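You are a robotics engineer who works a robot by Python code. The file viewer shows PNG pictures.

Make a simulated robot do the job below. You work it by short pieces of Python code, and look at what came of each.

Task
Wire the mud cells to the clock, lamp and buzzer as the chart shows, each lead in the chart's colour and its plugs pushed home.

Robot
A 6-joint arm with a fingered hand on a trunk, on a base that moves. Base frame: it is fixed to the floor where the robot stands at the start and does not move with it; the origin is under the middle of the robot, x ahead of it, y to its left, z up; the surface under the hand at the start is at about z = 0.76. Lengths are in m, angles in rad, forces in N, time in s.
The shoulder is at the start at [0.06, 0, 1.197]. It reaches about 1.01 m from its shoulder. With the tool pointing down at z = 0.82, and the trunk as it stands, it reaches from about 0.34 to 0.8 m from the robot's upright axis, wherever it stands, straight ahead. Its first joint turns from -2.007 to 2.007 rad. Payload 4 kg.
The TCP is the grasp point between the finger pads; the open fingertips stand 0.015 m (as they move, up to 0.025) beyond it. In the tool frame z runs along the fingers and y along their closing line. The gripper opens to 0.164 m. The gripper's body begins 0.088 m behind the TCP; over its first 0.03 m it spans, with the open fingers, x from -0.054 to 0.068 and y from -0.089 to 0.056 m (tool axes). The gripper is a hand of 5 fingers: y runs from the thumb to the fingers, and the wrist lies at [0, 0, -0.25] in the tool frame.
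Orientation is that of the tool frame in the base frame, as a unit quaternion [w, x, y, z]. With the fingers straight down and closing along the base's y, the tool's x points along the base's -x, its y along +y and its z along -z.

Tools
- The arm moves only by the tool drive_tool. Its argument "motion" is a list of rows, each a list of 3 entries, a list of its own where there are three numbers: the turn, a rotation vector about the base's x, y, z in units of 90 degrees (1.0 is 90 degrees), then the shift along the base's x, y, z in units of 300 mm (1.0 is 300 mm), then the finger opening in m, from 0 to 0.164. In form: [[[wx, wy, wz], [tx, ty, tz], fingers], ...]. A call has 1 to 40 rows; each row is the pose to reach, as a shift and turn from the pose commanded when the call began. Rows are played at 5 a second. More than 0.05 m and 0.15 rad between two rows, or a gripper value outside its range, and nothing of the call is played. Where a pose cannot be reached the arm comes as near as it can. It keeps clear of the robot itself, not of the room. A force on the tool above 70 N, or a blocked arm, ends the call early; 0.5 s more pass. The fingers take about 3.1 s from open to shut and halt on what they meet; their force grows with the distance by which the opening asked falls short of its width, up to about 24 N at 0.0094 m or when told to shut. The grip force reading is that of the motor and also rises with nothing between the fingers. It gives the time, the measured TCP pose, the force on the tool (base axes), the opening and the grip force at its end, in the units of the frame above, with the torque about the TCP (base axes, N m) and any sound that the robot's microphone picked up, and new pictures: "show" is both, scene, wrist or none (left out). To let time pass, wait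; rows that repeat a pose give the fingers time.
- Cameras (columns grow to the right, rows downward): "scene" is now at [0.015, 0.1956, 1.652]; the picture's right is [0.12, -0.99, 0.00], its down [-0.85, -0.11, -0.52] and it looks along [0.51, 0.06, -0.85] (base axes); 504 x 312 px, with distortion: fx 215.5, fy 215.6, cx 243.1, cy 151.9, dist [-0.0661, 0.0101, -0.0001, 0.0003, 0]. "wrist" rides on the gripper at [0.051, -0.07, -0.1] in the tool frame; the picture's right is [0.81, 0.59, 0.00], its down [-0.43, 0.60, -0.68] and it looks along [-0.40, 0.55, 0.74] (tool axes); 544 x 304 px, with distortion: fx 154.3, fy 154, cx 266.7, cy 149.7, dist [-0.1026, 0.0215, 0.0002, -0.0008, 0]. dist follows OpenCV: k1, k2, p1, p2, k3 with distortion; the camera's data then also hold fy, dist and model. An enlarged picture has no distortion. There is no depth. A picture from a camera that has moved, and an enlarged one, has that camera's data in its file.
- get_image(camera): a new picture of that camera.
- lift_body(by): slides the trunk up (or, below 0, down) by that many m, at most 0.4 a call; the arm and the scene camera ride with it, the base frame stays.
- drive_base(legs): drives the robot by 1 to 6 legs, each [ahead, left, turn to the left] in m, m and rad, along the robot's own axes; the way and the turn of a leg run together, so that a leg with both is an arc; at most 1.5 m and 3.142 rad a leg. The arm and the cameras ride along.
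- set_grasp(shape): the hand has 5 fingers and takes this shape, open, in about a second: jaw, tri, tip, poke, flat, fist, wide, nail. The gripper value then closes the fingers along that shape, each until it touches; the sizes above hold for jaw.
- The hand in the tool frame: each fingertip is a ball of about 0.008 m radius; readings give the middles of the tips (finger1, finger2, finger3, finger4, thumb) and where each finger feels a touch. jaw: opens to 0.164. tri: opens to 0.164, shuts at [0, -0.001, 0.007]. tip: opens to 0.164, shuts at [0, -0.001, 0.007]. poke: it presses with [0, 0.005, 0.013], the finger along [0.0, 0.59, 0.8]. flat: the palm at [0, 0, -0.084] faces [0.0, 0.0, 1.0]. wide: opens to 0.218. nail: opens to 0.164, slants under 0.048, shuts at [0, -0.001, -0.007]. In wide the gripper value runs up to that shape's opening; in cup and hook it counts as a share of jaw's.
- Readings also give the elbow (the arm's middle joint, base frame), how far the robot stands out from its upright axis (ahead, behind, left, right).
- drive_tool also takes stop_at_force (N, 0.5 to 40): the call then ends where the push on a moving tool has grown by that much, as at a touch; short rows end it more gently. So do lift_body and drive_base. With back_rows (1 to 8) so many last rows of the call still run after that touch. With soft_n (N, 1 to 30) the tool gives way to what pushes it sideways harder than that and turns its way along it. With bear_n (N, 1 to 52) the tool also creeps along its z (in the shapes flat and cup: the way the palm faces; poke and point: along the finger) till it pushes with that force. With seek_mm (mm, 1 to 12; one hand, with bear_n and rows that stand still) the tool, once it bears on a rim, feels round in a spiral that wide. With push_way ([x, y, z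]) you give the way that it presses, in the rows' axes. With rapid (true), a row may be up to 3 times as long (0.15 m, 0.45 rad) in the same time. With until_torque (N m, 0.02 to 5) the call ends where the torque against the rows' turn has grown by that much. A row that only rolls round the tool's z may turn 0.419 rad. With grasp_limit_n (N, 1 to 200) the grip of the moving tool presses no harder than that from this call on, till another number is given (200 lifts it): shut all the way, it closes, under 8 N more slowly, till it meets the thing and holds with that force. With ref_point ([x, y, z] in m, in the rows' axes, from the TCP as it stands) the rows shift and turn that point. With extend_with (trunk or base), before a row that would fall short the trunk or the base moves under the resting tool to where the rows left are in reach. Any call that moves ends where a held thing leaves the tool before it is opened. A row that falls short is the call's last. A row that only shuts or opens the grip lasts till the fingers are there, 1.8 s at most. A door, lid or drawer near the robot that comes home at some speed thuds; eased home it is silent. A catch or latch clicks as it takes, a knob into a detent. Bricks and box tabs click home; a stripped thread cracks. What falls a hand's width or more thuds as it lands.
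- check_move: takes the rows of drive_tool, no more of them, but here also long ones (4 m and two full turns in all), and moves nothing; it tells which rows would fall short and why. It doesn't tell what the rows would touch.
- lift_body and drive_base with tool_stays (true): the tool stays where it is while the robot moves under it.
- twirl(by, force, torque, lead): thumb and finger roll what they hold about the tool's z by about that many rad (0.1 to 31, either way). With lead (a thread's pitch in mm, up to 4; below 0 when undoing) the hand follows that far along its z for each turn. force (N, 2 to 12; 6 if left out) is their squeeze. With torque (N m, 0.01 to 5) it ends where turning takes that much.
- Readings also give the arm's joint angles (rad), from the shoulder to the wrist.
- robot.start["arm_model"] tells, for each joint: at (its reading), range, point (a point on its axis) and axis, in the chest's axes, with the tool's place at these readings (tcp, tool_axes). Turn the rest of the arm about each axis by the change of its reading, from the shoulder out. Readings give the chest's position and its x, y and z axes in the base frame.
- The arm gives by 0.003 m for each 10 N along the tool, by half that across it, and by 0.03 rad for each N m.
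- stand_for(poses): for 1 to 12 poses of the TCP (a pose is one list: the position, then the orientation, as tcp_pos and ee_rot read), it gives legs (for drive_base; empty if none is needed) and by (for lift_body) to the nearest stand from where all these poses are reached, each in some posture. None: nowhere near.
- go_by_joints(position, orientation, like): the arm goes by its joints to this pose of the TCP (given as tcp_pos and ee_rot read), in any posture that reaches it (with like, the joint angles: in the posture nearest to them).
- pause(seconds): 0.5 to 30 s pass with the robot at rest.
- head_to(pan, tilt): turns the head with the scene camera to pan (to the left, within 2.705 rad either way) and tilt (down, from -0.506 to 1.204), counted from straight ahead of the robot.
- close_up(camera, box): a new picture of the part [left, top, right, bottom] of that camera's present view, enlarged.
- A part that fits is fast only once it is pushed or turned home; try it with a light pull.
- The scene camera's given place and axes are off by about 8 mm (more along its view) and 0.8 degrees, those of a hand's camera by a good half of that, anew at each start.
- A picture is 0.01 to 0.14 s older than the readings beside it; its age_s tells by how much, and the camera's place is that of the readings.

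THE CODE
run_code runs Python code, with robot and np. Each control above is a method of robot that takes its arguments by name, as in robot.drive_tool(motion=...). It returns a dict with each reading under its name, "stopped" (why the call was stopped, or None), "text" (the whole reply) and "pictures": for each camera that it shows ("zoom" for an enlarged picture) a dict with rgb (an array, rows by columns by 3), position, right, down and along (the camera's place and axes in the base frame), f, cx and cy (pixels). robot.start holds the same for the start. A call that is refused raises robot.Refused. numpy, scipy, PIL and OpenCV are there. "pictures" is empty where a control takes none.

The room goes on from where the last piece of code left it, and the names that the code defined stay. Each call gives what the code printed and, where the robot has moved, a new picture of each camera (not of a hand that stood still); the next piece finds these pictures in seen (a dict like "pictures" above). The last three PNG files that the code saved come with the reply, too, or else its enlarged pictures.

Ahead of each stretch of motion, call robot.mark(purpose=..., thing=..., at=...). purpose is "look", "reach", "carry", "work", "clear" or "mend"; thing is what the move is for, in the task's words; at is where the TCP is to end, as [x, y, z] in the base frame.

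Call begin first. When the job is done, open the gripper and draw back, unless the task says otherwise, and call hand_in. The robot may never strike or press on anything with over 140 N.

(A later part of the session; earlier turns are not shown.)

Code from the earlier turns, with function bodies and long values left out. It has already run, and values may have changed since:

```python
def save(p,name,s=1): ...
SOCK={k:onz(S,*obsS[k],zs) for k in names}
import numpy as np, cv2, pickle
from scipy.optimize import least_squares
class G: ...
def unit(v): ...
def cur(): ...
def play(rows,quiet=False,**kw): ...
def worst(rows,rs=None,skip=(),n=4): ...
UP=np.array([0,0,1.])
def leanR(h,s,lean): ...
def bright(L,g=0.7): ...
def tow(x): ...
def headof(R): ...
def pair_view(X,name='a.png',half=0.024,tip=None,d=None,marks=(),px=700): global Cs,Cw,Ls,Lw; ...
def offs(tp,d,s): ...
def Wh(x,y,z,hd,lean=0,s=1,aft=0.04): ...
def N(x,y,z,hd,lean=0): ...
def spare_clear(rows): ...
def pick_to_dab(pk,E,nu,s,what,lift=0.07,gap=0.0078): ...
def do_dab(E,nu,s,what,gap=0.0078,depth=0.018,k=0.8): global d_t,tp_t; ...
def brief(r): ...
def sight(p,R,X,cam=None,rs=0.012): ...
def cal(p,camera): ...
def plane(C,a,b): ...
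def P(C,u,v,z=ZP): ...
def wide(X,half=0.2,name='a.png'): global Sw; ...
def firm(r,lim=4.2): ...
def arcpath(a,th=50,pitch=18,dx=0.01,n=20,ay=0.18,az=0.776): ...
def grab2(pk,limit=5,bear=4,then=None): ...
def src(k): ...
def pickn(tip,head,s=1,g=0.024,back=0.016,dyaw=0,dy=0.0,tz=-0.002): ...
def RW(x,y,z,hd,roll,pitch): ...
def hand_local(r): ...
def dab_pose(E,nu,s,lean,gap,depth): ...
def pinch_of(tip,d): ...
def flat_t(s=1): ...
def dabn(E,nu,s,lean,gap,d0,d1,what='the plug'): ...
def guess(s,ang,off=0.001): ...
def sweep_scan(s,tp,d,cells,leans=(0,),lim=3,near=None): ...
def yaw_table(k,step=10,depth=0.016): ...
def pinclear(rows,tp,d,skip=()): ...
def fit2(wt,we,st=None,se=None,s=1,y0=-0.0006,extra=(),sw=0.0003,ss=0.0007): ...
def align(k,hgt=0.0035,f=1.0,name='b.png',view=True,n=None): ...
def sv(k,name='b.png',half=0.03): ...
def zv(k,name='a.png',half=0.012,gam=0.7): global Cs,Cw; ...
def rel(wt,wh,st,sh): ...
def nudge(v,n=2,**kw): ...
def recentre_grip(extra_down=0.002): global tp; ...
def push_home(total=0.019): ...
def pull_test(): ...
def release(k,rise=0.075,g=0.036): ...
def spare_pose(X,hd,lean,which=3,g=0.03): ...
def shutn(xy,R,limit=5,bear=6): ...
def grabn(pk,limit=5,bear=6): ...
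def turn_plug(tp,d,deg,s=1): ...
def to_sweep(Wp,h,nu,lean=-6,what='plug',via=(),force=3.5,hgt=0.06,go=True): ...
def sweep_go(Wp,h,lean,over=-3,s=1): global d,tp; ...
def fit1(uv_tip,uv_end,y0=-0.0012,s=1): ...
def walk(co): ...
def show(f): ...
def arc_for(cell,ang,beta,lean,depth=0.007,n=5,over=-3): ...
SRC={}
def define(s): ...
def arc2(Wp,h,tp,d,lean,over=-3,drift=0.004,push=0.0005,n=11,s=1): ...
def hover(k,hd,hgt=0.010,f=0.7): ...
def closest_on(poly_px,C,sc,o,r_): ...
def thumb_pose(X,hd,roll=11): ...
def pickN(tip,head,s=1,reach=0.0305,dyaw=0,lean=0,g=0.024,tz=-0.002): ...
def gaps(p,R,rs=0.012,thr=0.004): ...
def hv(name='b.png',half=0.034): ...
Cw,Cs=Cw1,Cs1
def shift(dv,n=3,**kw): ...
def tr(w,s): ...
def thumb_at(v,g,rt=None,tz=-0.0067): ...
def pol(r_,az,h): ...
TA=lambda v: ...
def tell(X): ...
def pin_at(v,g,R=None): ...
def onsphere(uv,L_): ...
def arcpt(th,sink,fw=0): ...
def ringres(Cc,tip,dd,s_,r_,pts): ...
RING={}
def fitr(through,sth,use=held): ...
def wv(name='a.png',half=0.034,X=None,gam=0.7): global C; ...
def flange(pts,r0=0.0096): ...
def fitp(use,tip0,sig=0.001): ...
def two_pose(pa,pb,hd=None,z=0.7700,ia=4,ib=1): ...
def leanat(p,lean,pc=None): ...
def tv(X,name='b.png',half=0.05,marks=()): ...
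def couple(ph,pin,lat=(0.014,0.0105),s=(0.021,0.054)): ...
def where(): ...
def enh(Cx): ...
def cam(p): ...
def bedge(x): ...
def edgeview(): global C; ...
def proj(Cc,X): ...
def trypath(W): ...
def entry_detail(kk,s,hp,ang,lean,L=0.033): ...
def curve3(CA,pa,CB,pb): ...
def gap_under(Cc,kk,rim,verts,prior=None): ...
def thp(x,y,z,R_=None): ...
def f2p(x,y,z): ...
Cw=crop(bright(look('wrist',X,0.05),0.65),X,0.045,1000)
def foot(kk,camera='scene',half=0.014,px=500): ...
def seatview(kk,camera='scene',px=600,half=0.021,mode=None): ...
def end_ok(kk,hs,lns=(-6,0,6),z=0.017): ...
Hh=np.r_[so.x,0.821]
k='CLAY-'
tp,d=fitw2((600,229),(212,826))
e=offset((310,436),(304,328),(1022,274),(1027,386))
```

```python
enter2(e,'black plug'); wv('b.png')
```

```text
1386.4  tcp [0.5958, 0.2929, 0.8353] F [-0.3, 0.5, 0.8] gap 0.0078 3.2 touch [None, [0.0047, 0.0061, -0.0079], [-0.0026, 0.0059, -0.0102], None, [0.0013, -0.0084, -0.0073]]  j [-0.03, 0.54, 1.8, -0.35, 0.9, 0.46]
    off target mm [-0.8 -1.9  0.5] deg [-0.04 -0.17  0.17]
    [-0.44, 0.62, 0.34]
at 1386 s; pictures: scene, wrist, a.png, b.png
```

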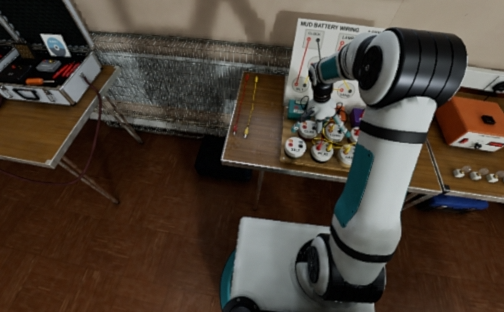

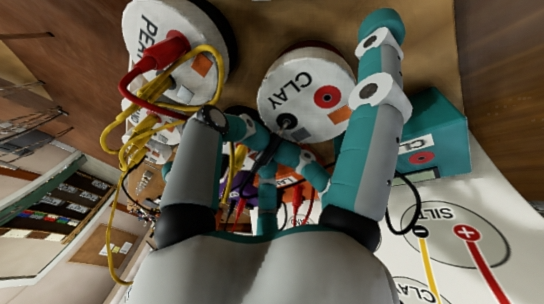

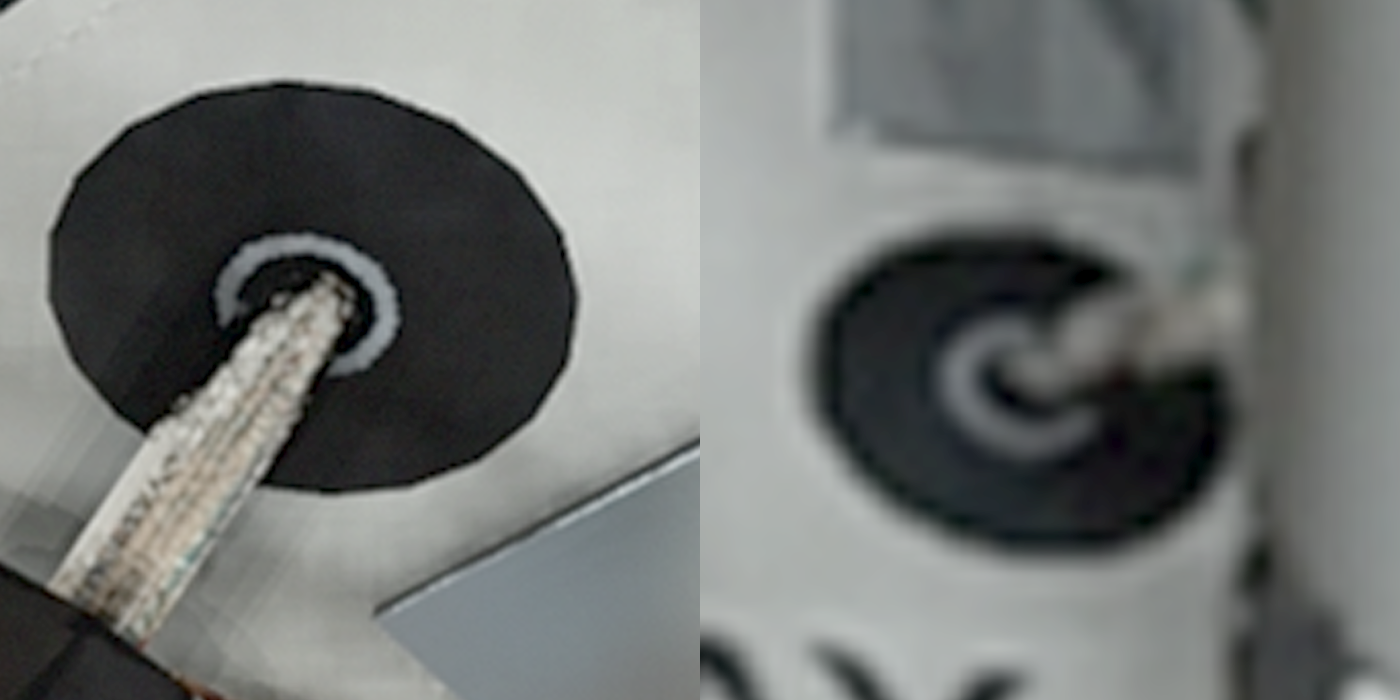

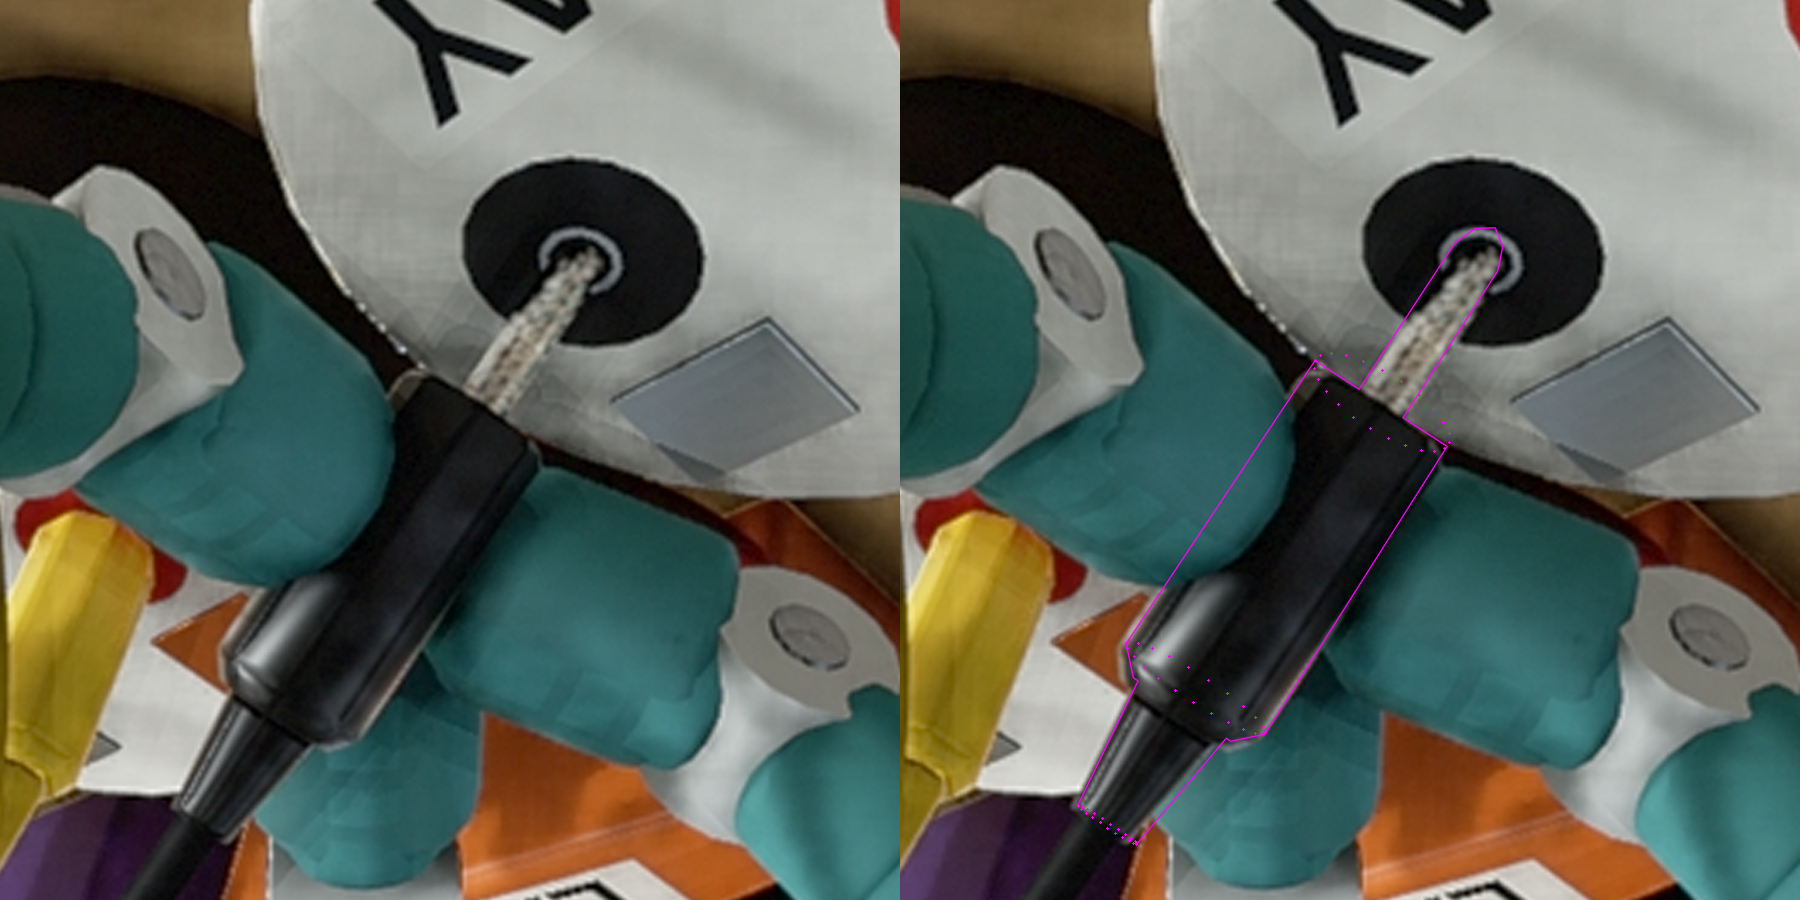

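```python
rows=arc_const(81,z1=-0.005,g=0.007)
G.spare='out';print(worst(rows,rs=0.012)[:4]);G.spare='now'
print((rows[-1][0]-cur()[0])*1000, cur()[0]-G.p)
pc=pinch_of(tp,d);print(pc,np.linalg.norm(tp-pc),(tow(pc)-SOCK[k])*1000,G.R.apply(d))
for hd in (66,72,78,84,90,96):
    for ln in (0,6):
        R=leanR(hd,1,ln);p=SOCK[k]+UP*0.012-R.apply([0,-0.001,-0.0076])
        G.spare='out';print(hd,ln,gaps(p,R,rs=0.0196,thr=0.008))
G.spare='now'
```

```text
[(10.6, 'CLAY', 'tip1', 4), (21.3, 'plug LOAM+', 'fin2', 0), (21.4, 'LOAM', 'tip2', 0), (31.3, 'board', 'spare0', 4)]
[ 1.1432 10.0215 -0.1296] [ 0.0008  0.0019 -0.0005]
[ 0.0036 -0.0049 -0.0123] 0.032943850502509885 [ -1.6354 -17.2339  25.1054] [ 0.0524  0.4596 -0.8866]
66 0 CLAY/tip1 3.7,CLAY/tip2 3.7,CLAY/tip4 3.7
66 6 CLAY/fin1 6.5,CLAY/tip1 2.5,CLAY/tip2 4.9,CLAY/tip4 3.7
72 0 CLAY/tip1 3.7,CLAY/tip2 3.7,CLAY/tip4 3.7
72 6 CLAY/fin1 6.5,CLAY/tip1 2.5,CLAY/tip2 4.9,CLAY/tip4 3.7
78 0 CLAY/tip1 3.7,CLAY/tip2 3.7,CLAY/tip4 3.7
78 6 CLAY/fin1 6.5,CLAY/tip1 2.5,CLAY/tip2 4.9,CLAY/tip4 3.7
84 0 CLAY/tip1 3.7,CLAY/tip2 3.7,CLAY/tip4 3.7
84 6 CLAY/fin1 6.5,CLAY/tip1 2.5,CLAY/tip2 4.9,CLAY/tip4 3.7
90 0 CLAY/tip1 3.7,CLAY/tip2 3.7,CLAY/tip4 3.7,LOAM/spare3 6.0
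90 6 CLAY/fin1 6.5,CLAY/tip1 2.5,CLAY/tip2 4.9,CLAY/tip4 3.7
96 0 CLAY/tip1 3.7,CLAY/tip2 3.7,CLAY/tip4 3.7,LOAM/spare3 5.9,plug L/spare3 0.7,plug L/spare3 5.4
96 6 CLAY/fin1 6.5,CLAY/tip1 2.5,CLAY/tip2 4.9,CLAY/tip4 3.7,plug L/spare3 1.6
at 1386 s; pictures: none, as the robot has not moved
```

```python
stand3(81,z1=-0.005,gam=0.5)
```

```text
0.007 [(10.6, 'CLAY', 'tip1', 4), (21.3, 'plug LOAM+', 'fin2', 0), (21.4, 'LOAM', 'tip2', 0)]
1388.5  tcp [0.5964, 0.3038, 0.8352] F [0.3, -1.4, 0.5] gap 0.007 1.7 touch [None, [0.0035, 0.0067, -0.008], None, None, [0.0028, -0.0069, -0.006]]  j [-0.05, 0.54, 1.79, -0.35, 0.91, 0.48]
    off target mm [-1.4 -1.   0.5] deg [-0.04 -0.17  0.17]
    [0.41, -0.85, 0.14] [[0.1043, -0.0338, -0.0042], [0.0074, 0.0094, -0.0073], [-0.0074, 0.0096, -0.0074], [-0.1065, -0.0342, -0.0052], [0.001, -0.0104, -0.0078]]
at 1389 s; pictures: scene, wrist, a.png
```

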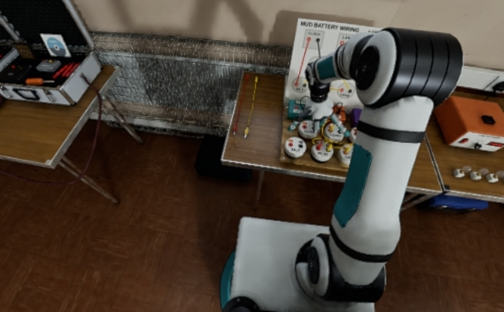

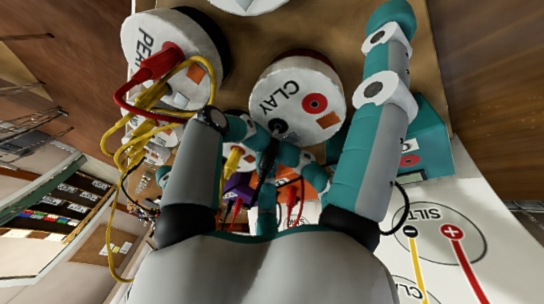

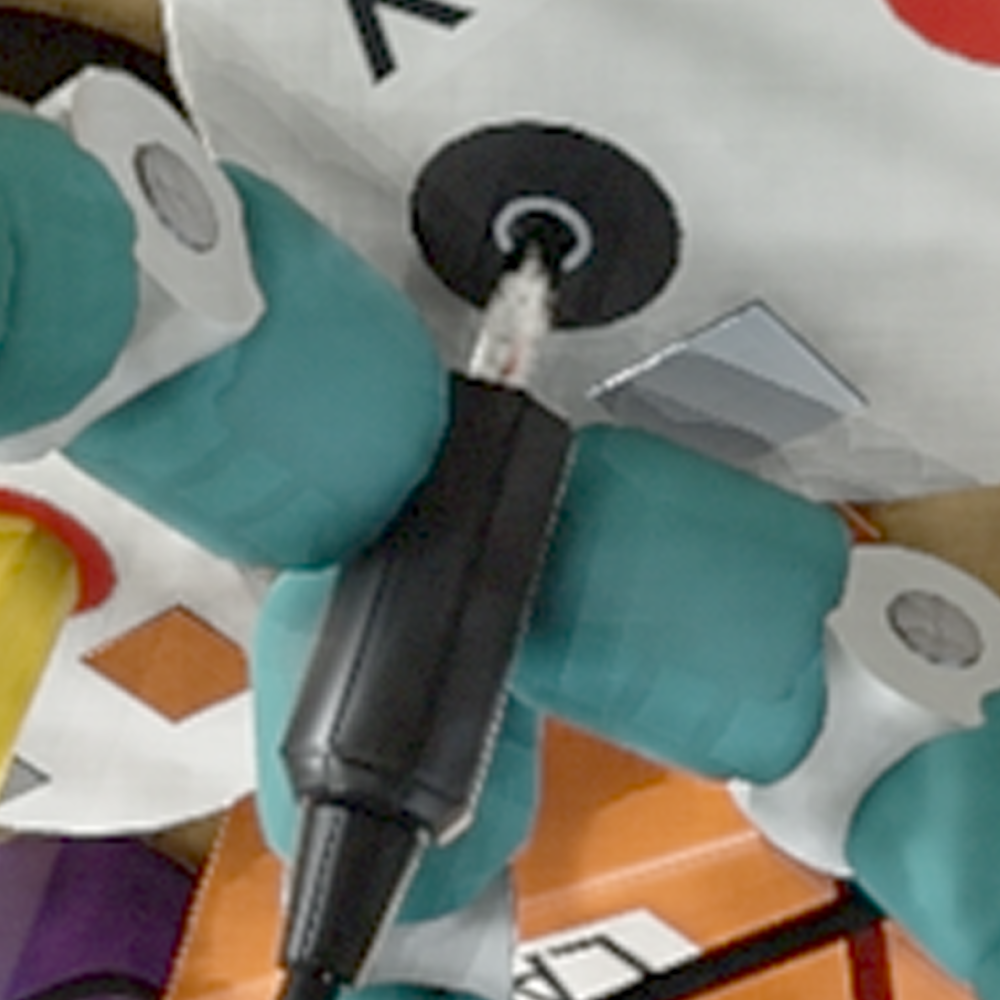

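```python
print(RING); show(ringres)
pa_,ax=fitH({'sh':[(282,748),(472,812)],'bb':[(302,798),(432,832)],'be':[(286,964),(356,985)],'bot':[(571,432)]},rim=[(411,205),(530,122),(680,245),(590,328),(450,145),(640,165),(440,275)],depth=0.005)
where()
```

```text
{'bot': array([0.019 , 0.0065]), 'sh': array([0.0433, 0.0061]), 'bb': array([0.0456, 0.0042]), 'be': array([0.0555, 0.0025])}
def ringres (Cc, tip, dd, s_, r_, pts) : e1=unit(np.cross(dd,(1, 0.3, 0.1))); e2=np.cross(dd,e1); an=np.linspace(0,(2*np.pi),720); uv=proj(Cc,((tip-(dd*s_))+(r_*(np.outer(np.cos(an),e1)+np.outer(np.sin(an),e2))))); c=uv.mean(0); o=[]; L436: for pts; p_=it; i=np.linalg.norm((uv-p_),axis=1).argmin(); t=unit((uv[((i+1)%719)]-uv[(i-1)])); n=np.array([t[1],-t[0]]); n=(n*=np.sign((n@(uv[i]-c)))); o.append(((np.array(p_)-uv[i])@n)); >L436; L800: return o

hole [-0.9 -1.3 -0. ] [-0.   0.  -0.2 -0.1 -0.1 -0.2 -0.2]
depth 3.7 lean 16.7 toward -63.0 axis [ 0.13  -0.256  0.958] rms 0.21
axis at the tips (tool) [ 5.2 -2.  -7.8] reach 24.8
at 1389 s; pictures: b.png
```

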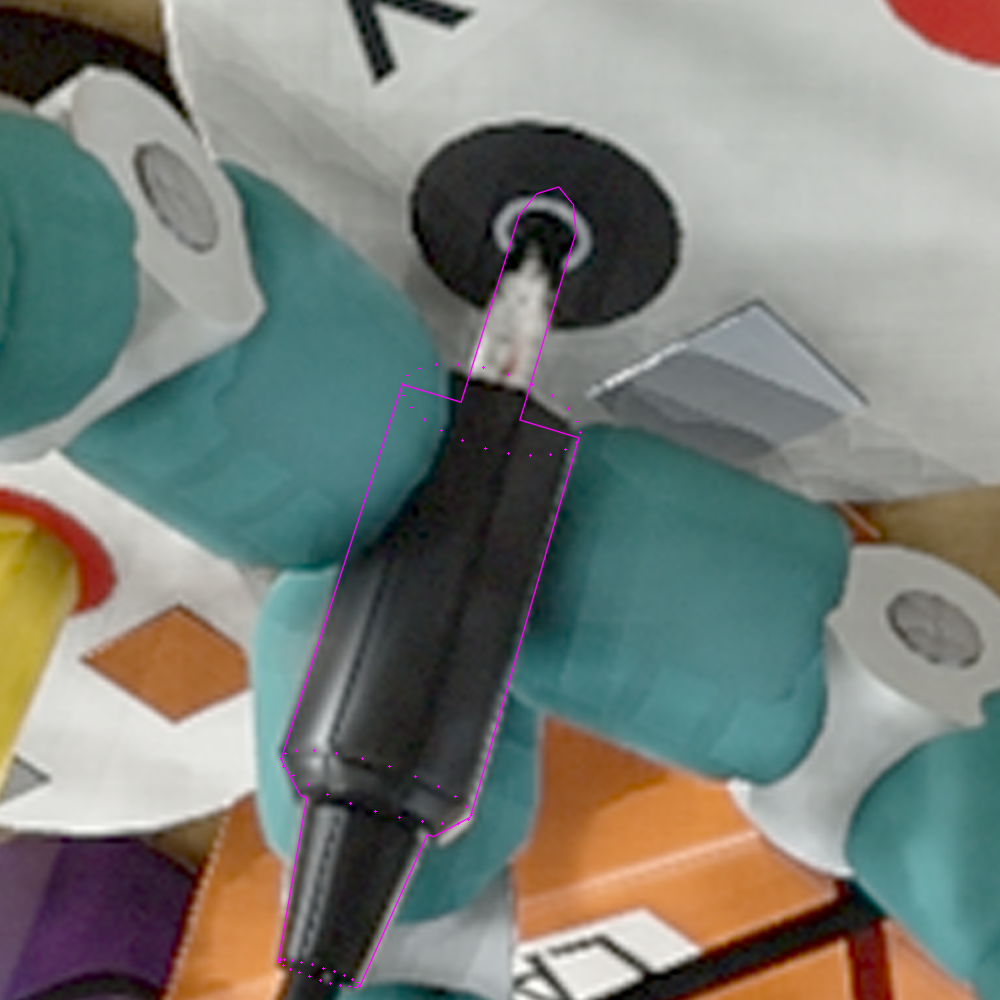

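```python
start3((-0.0023,0.0046,0)); big(0.5)
```

```text
[(4.1, 'CLAY', 'tip1', 6), (20.8, 'board', 'spare0', 6)]
1390.9  tcp [0.5963, 0.3066, 0.8302] F [-0.9, 0.3, 5.3] gap 0.0076 9.5 touch [None, [0.0036, 0.0058, -0.0082], [-0.0021, 0.0052, -0.01], None, [0.0007, -0.0072, -0.0093]]  j [-0.06, 0.55, 1.8, -0.35, 0.9, 0.49]
    off target mm [ 0.8 -2.8  2. ] deg [-0.03 -0.18  0.09]
    [-0.29, -1.37, 5.95] [[0.0056, 0.0103, -0.008], [-0.0062, 0.0079, -0.0078], [0.0004, -0.0102, -0.0084]]
at 1391 s; pictures: scene, wrist, a.png
```

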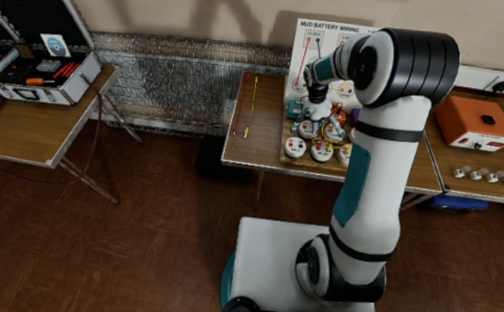

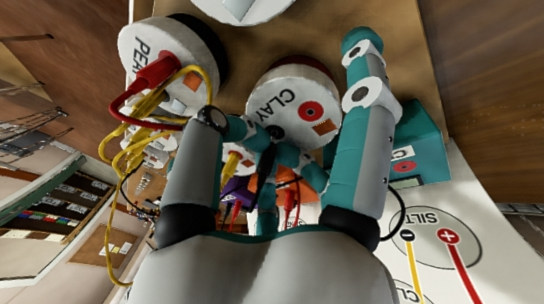

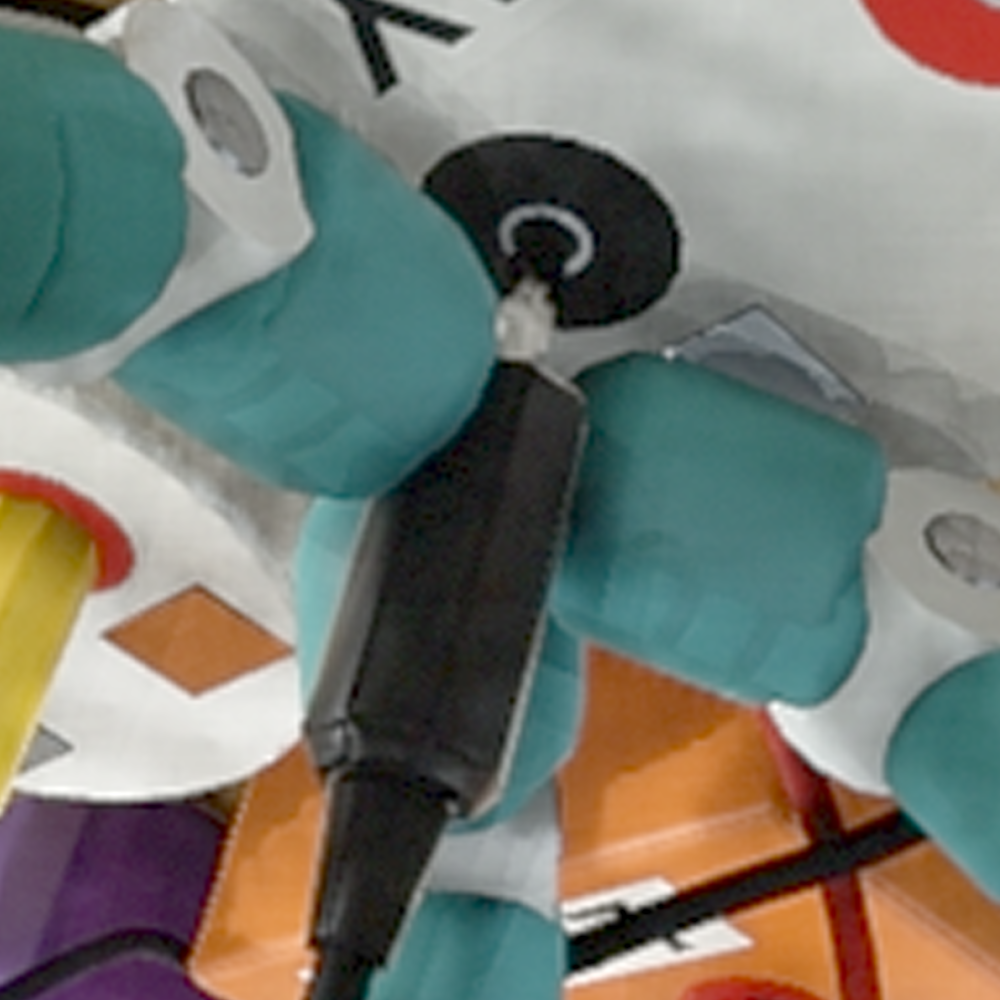

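```python
pa_,ax=fitH({'sh':[(304,728),(498,792)],'bb':[(326,778),(455,808)],'be':[(310,942),(384,966)],'bot':[(585,398)]},rim=[(424,185),(530,133),(681,250),(590,328),(460,148),(640,175)],depth=0.007)
where()
```

```text
hole [-0.1 -2.4 -0. ] [-0.2  0.  -0.1 -0.2 -0.1 -0.1]
depth 4.3 lean 5.7 toward -58.0 axis [ 0.052 -0.085  0.995] rms 0.5
axis at the tips (tool) [ 5.1 -3.1 -7.8] reach 19.7
at 1391 s; pictures: b.png
```

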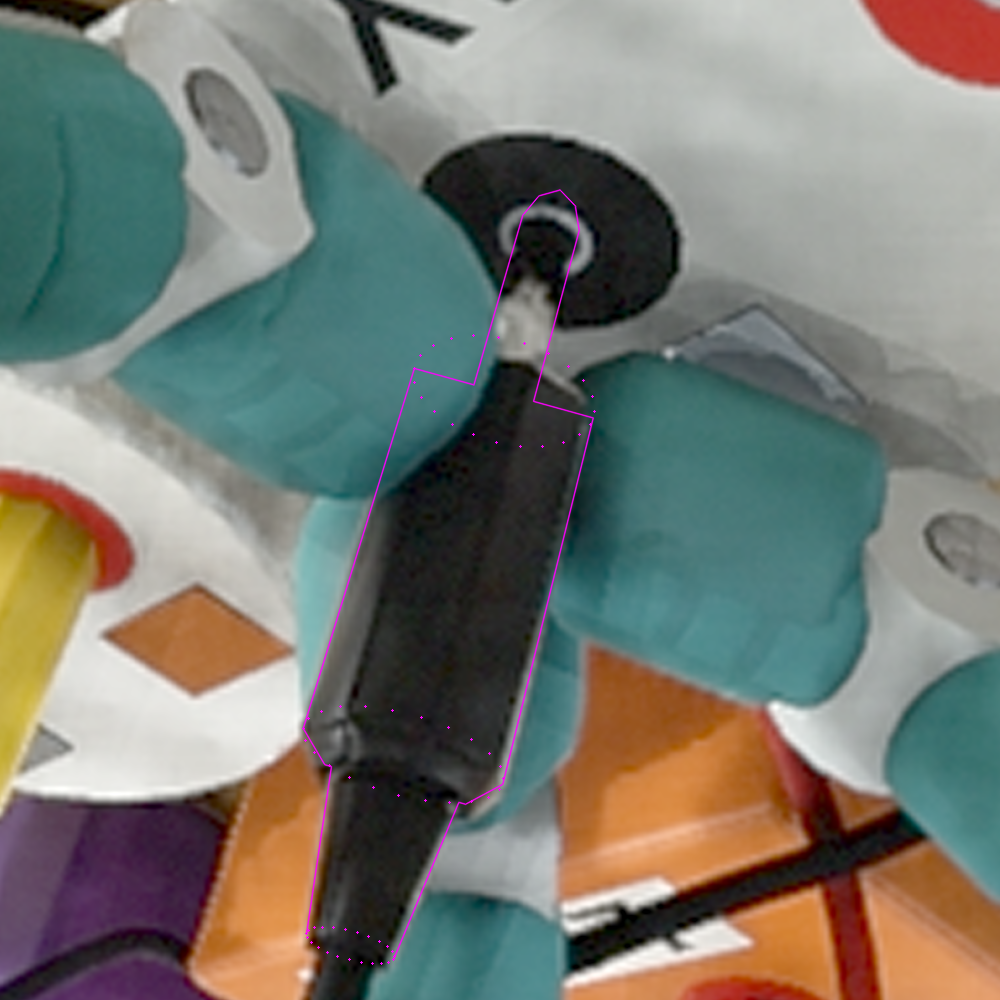

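```python
T=G.tips[[1,2,4]]
print((tow(T)-Hh)*1000)
so=least_squares(lambda c: np.linalg.norm(T[:,:2]-c[:2],axis=1)-c[2],[0,0,0.012],x_scale=1e-3);print(so.x)
c=tow(np.r_[so.x[:2],T[:,2].mean()]);print((c-Hh)*1000)
print([ ((tow(np.array(t))-Hh)*1000).round(1) for t in G.r['touch'] if t is not None])
X=Hh+UP*0.02
pair_view(X,'a.png',half=0.035)
save(np.hstack([bright(Cw,0.6)['rgb'],bright(Cs,0.6)['rgb']]),'a.png')
```

```text
[[ 14.0272  -3.5422  15.3802]
 [  9.3432 -14.2096  18.4307]
 [ -7.0444  -4.1452  17.1329]]
[0.0015 0.0004 0.0107]
[ 3.5634 -5.4071 16.5535]
[array([ 9.2, -4.5, 16.1]), array([ 7.6, -9.2, 19.4]), array([-4. , -4.2, 17.9])]
at 1391 s; pictures: a.png
```

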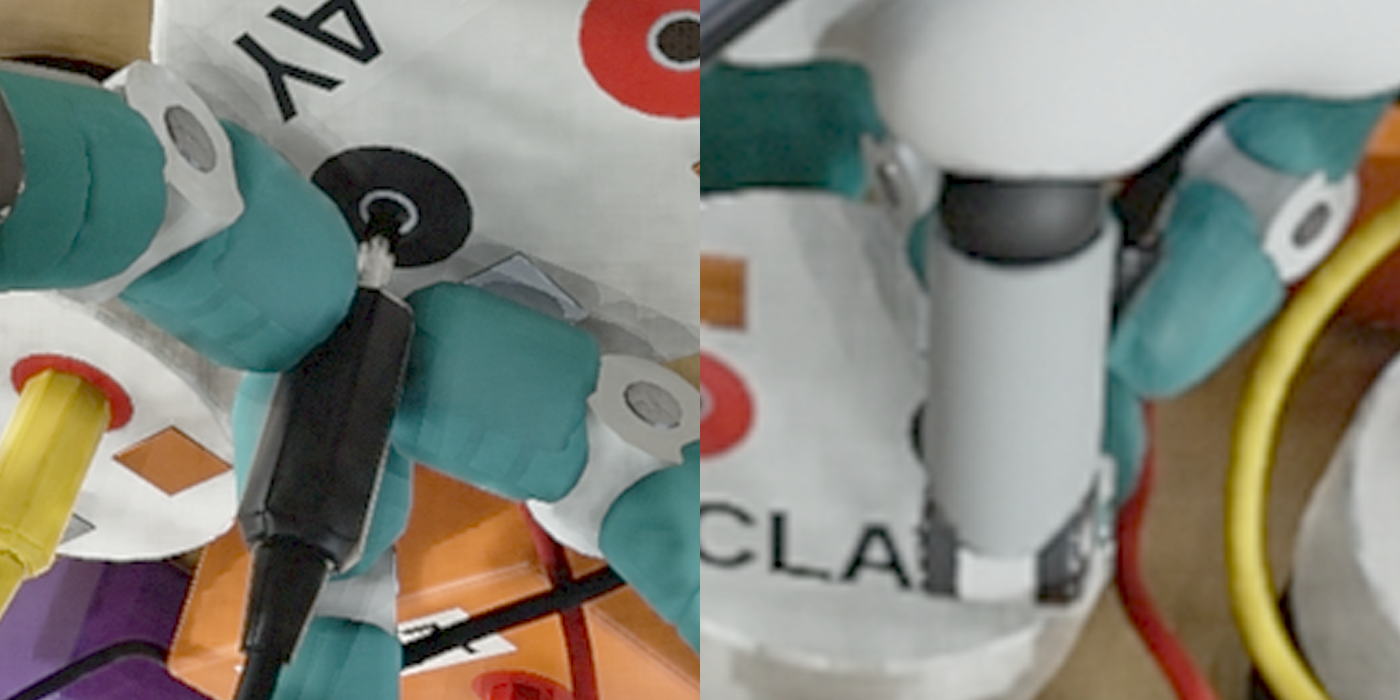

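```python
define('''
def fitT(rings,rim=None,depth=0.004,sg=0.0006,c0=None):
    """as fitH, with the axis held to the middle of the three tips"""
    global Hh,Hc
    Cc=C
    if rim is not None:
        Q=np.array([P(Cc,*p_,0.821)[:2] for p_ in rim])
        so=least_squares(lambda c: np.linalg.norm(Q-c,axis=1)-0.0093,SOCK[k][:2]+G.ow[:2],x_scale=1e-3);Hh=np.r_[so.x,0.821]
    Hc=Hh+cur()[0]-G.p
    T=G.tips[[1,2,4]]
    if c0 is None:
        so=least_squares(lambda c: np.linalg.norm(T[:,:2]-c[:2],axis=1)-c[2],[0,0,0.012],x_scale=1e-3);c0=np.r_[so.x[:2],T[:,2].mean()]
    cw=tow(np.array(c0))
    def un(x): ax=unit(np.array([x[0]*0.03,x[1]*0.03,1]));return Hh+np.array([x[3],x[4],0])*1e-3-ax*(depth+x[2]*1e-3),ax
    def f(x):
        a,ax=un(x);o=[]
        for nm,q in rings.items(): o+=list(np.array(ringres(Cc,a,-ax,*RING[nm],q))/(5*Cc['f']/2000))
        o+=list(np.cross(cw-a,ax)/sg)
        return np.array(o+[x[2]/4,x[3]/0.4,x[4]/0.4])
    x=np.zeros(5)
    for it in range(25):
        r0=f(x);J_=np.array([(f(x+0.3*np.eye(5)[i])-f(x-0.3*np.eye(5)[i]))/0.6 for i in range(5)]).T
        st=-np.linalg.solve(J_.T@J_+0.02*np.eye(5),J_.T@r0);x=x+st*min(1,3/max(1e-9,np.abs(st).max()))
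        if np.abs(st).max()<0.02: break
    a,ax=un(x);print('depth',round(depth*1000+x[2],1),'lean',np.degrees(np.arccos(ax[2])).round(1),'toward',np.degrees(np.arctan2(ax[1],ax[0])).round(0),'axis',ax.round(3),'rms',np.sqrt(np.mean(f(x)**2)).round(2),f(x).round(1),'pinch',((cw-Hh)*1000).round(1))
    save(outline(Cc,a,-ax),'b.png');return a,ax
''')
big(0.5)
pa_,ax=fitT({'sh':[(304,728),(498,792)],'bb':[(326,778),(455,808)],'be':[(310,942),(384,966)],'bot':[(585,398)]},depth=0.005)
where()
```

```text
depth 6.3 lean 19.0 toward -59.0 axis [ 0.169 -0.279  0.946] rms 0.75 [ 1.   1.2  0.3  0.4 -0.2  0.4  1.7 -0.9 -0.7 -0.   0.3  0.5  0.1] pinch [ 3.6 -5.4 16.6]
axis at the tips (tool) [ 2.2 -0.2 -7.8] reach 23.3
at 1391 s; pictures: a.png, b.png
```

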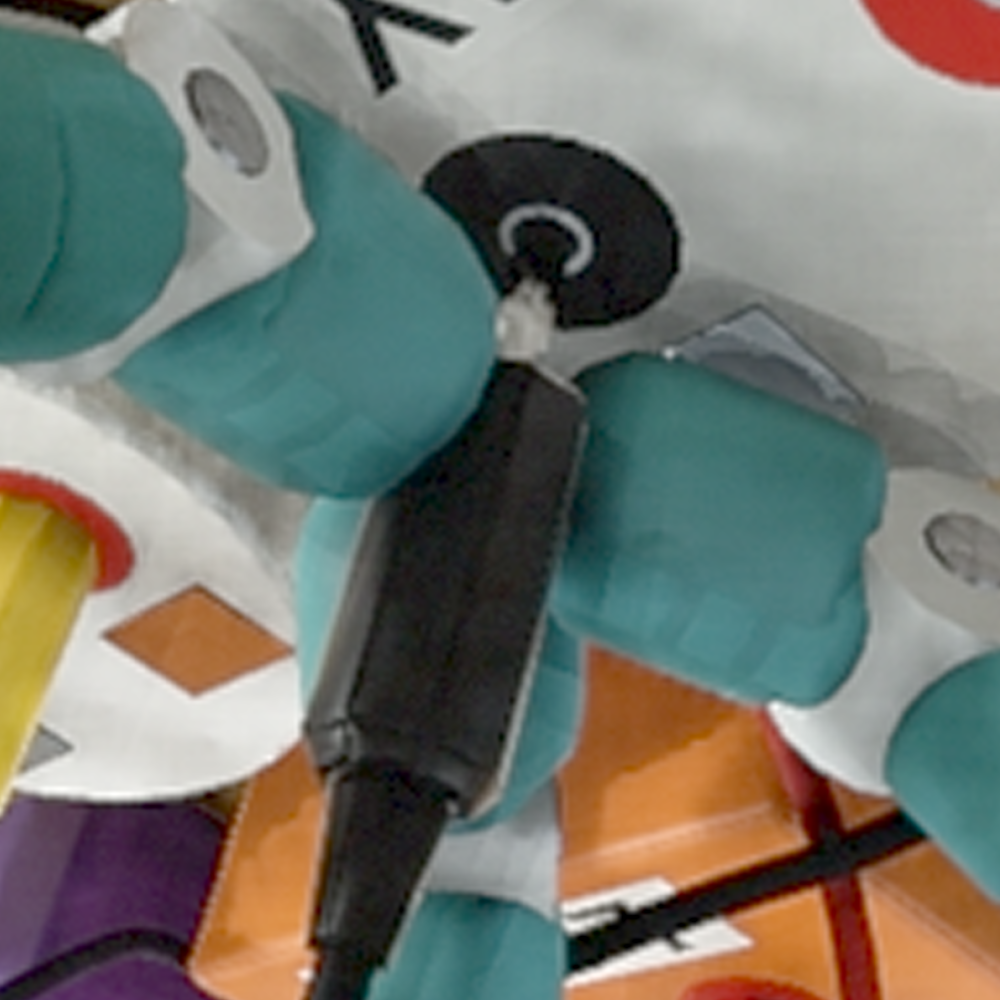

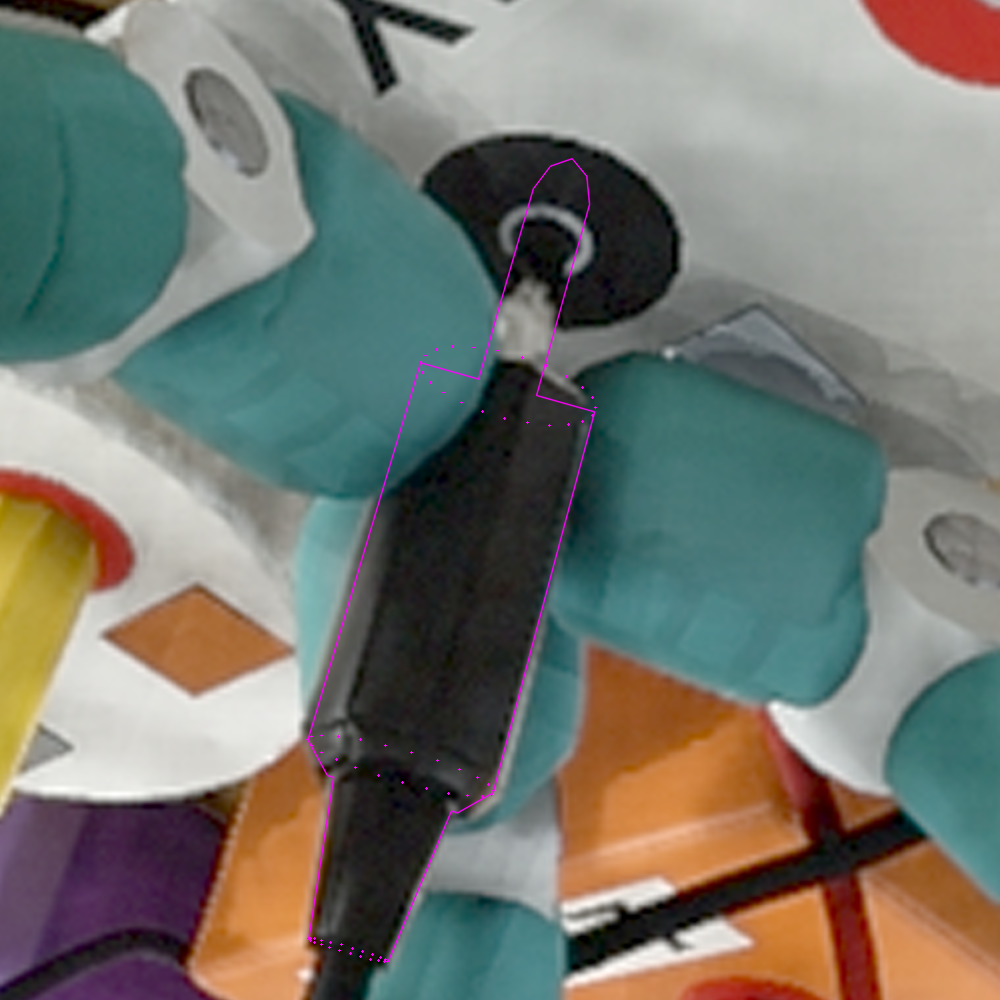

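```python
a=cur();sd=np.array([-0.0018,0.0034,0])
robot.mark(purpose='work',thing='stand the plug up in CLAY−',at=[float(v) for v in a[0]+sd])
rows=[(a[0]+sd*f+UP*z,a[1],0.0) for f,z in ((0.35,0.0005),(0.7,0.0005),(1,0),(1,-0.0006),(1,-0.0006),(1,-0.0006))]
r=play(rows,stop_at_force=7);print(r.get('mean force'),G.tips[[1,2,4]].round(4).tolist());big(0.5)
```

```text
1392.3  tcp [0.5946, 0.311, 0.8275] F [0.9, -2.3, 2.1] gap 0.0068 8.9 touch [None, [0.0046, 0.0063, -0.0079], [-0.0022, 0.0047, -0.0094], None, [0.001, -0.0056, -0.0086]]  j [-0.06, 0.55, 1.8, -0.35, 0.89, 0.5]
    off target mm [ 0.9 -1.8 -0.1] deg [-0.04 -0.17  0.17]
[1.05, -2.58, 2.49] [[0.0061, 0.0111, -0.0082], [-0.0064, 0.007, -0.0083], [-0.0004, -0.0104, -0.0077]]
at 1392 s; pictures: scene, wrist, a.png
```

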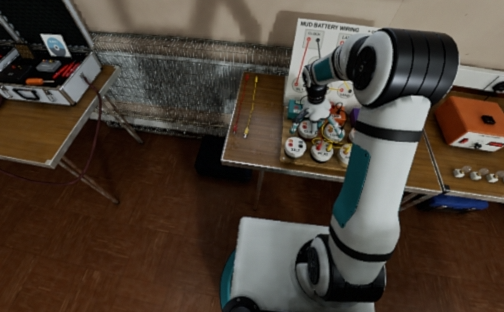

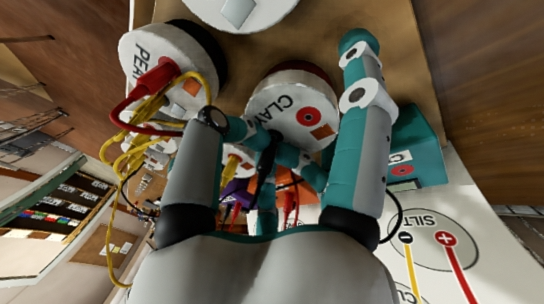

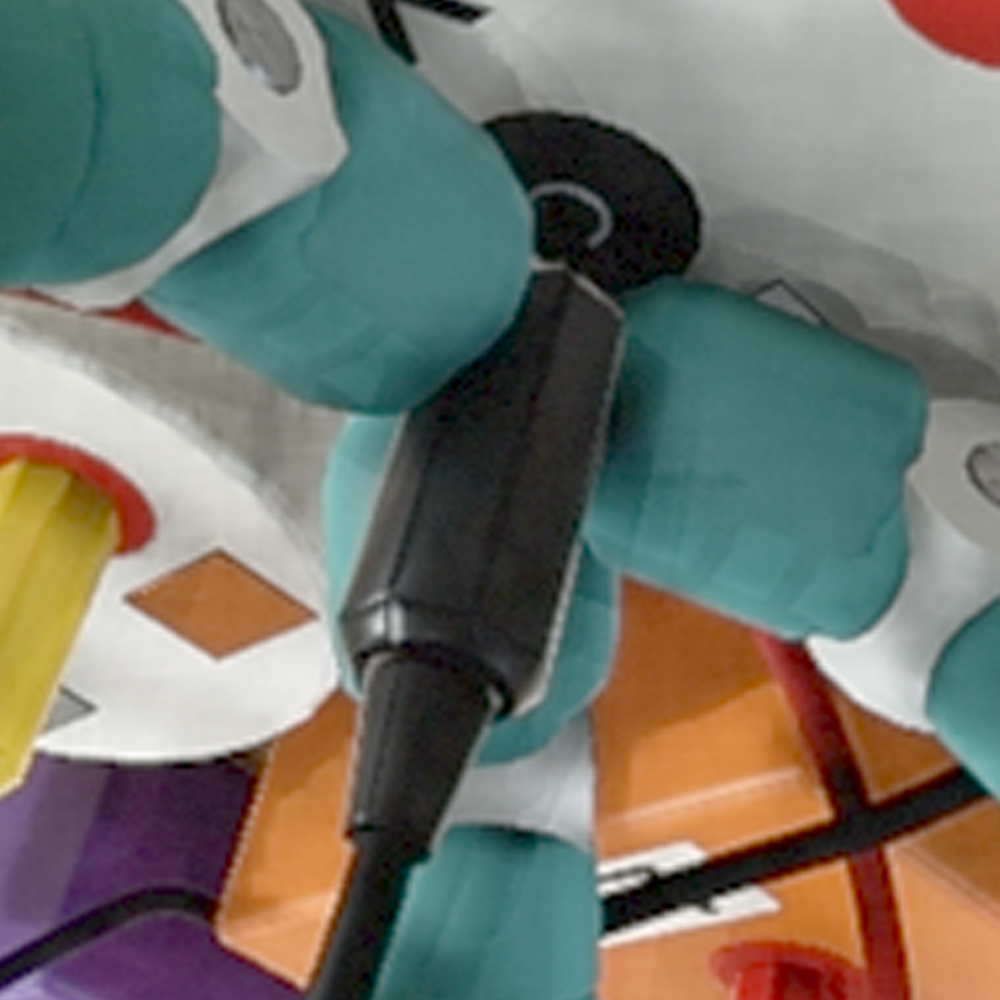

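```python
rg={'sh':[(341,622),(545,688)],'bb':[(364,668),(494,706)],'be':[(349,832),(428,858)],'bot':[(624,315)]}
pa_,ax=fitH(rg,rim=[(490,124),(550,111),(640,140),(690,190),(702,230),(690,272)],depth=0.009)
where()
pa2,ax2=fitT(rg,depth=0.009)
```

```text
hole [-0.3 -0.7 -0. ] [-0.2  0.2  0.  -0.1 -0.1  0.1]
depth 8.1 lean 2.4 toward 125.0 axis [-0.024  0.035  0.999] rms 0.49
axis at the tips (tool) [ 4.3 -2.6 -7.8] reach 21.0
depth 10.5 lean 8.2 toward -63.0 axis [ 0.066 -0.127  0.99 ] rms 0.76 [ 0.8  1.3  0.2 -0.8  0.4  0.5 -0.5  0.3 -1.7 -0.2  0.4  0.8 -0.1] pinch [ 2.3 -1.6 13.5]
at 1392 s; pictures: b.png
```

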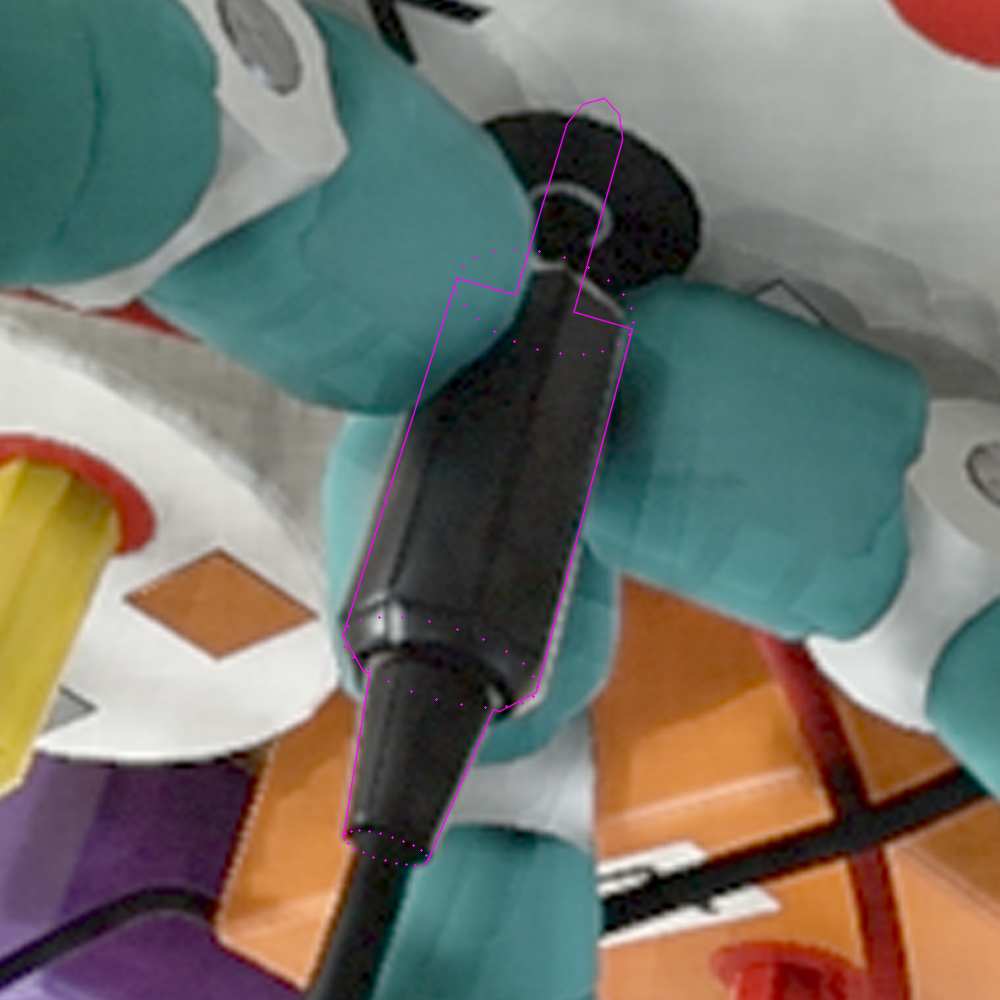

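```python
ax=unit(np.array([0.02,-0.04,1]))
upright2(78,28.0,0,g=0.024,n=5);big(0.5)
```

```text
from [ 0.4 -4.  13.8] [(7.1, 'CLAY', 'tip1', 0), (24.9, 'SAND', 'spare3', 4), (26.7, 'LOAM', 'spare3', 4)] [(2.5, 'CLAY', 'tip1', 0), (24.2, 'board', 'spare0', 0)]
1394.8  tcp [0.5948, 0.3163, 0.8405] F [-1.3, 0.6, 0.4] gap 0.0237 0.0 touch None  j [0.06, 0.48, 1.85, -0.0, 0.81, 0.15]
    off target mm [ 0.5 -1.4 -1. ] deg [-0.11 -0.23  0.07]
at 1396 s; pictures: scene, wrist, a.png
```

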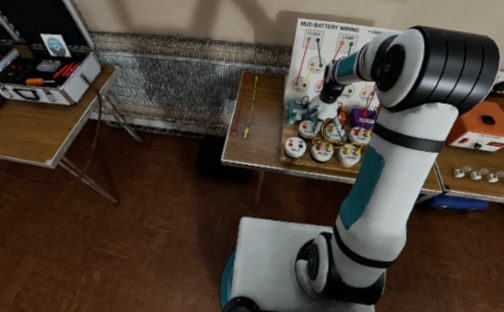

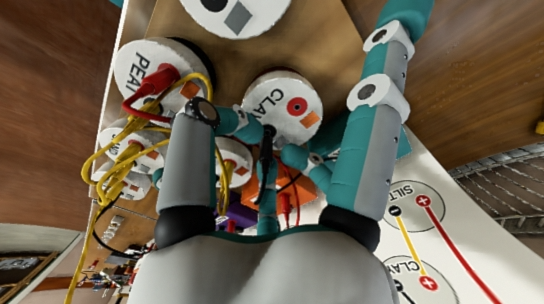

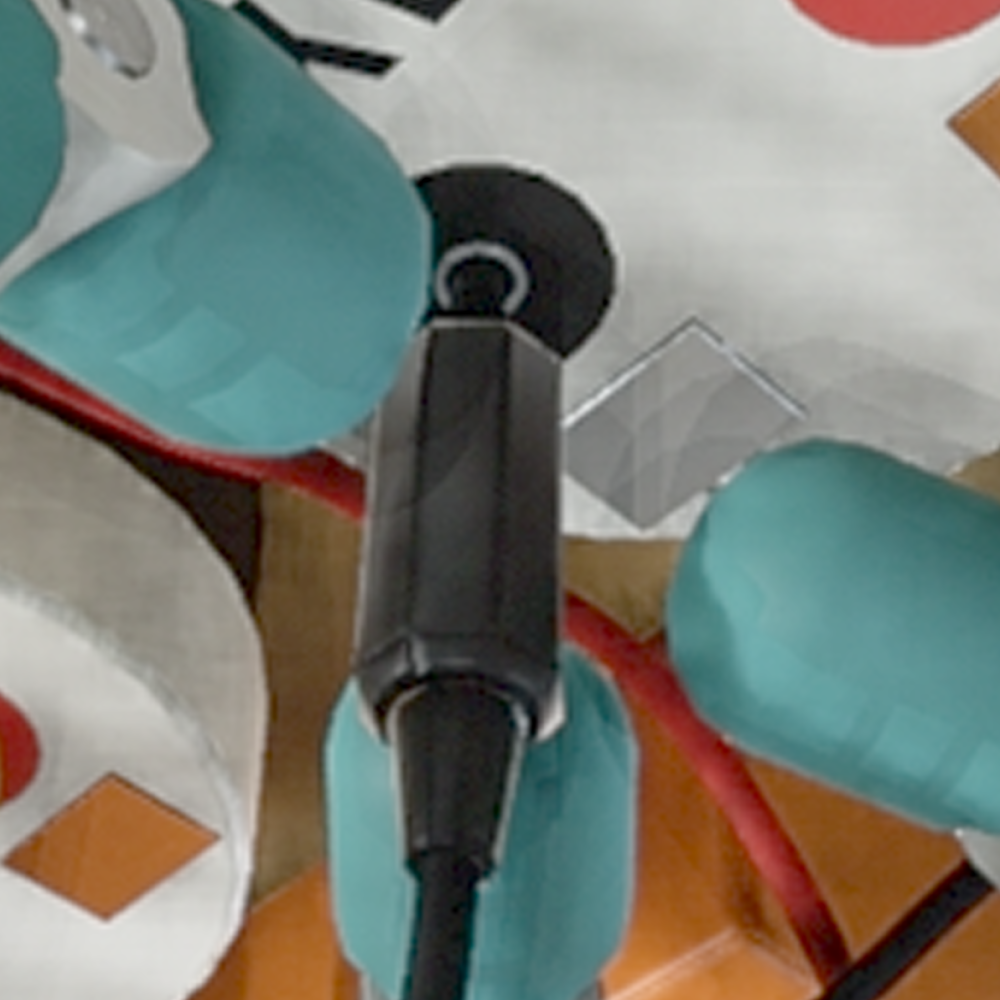

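```python
rg={'sh':[(356,672),(560,690)],'bb':[(388,725),(529,730)],'be':[(408,874),(494,876)],'bot':[(560,358),(470,319)]}
pa_,ax=fitH(rg,rim=[(420,180),(490,162),(570,188),(615,260),(600,325),(570,355)],depth=0.009)
where(); print(G.tips[[1,2,4]])
```

```text
hole [-0.2 -1.4 -0. ] [-0.4  0.1  0.1 -0.  -0.1 -0.2]
depth 8.3 lean 7.1 toward -64.0 axis [ 0.054 -0.11   0.992] rms 0.29
axis at the tips (tool) [-2.8  1.1 -7.8] reach 35.8
[[ 0.0117  0.0169 -0.0083]
 [-0.0117  0.0161 -0.0072]
 [ 0.0002 -0.02   -0.0072]]
at 1396 s; pictures: b.png
```

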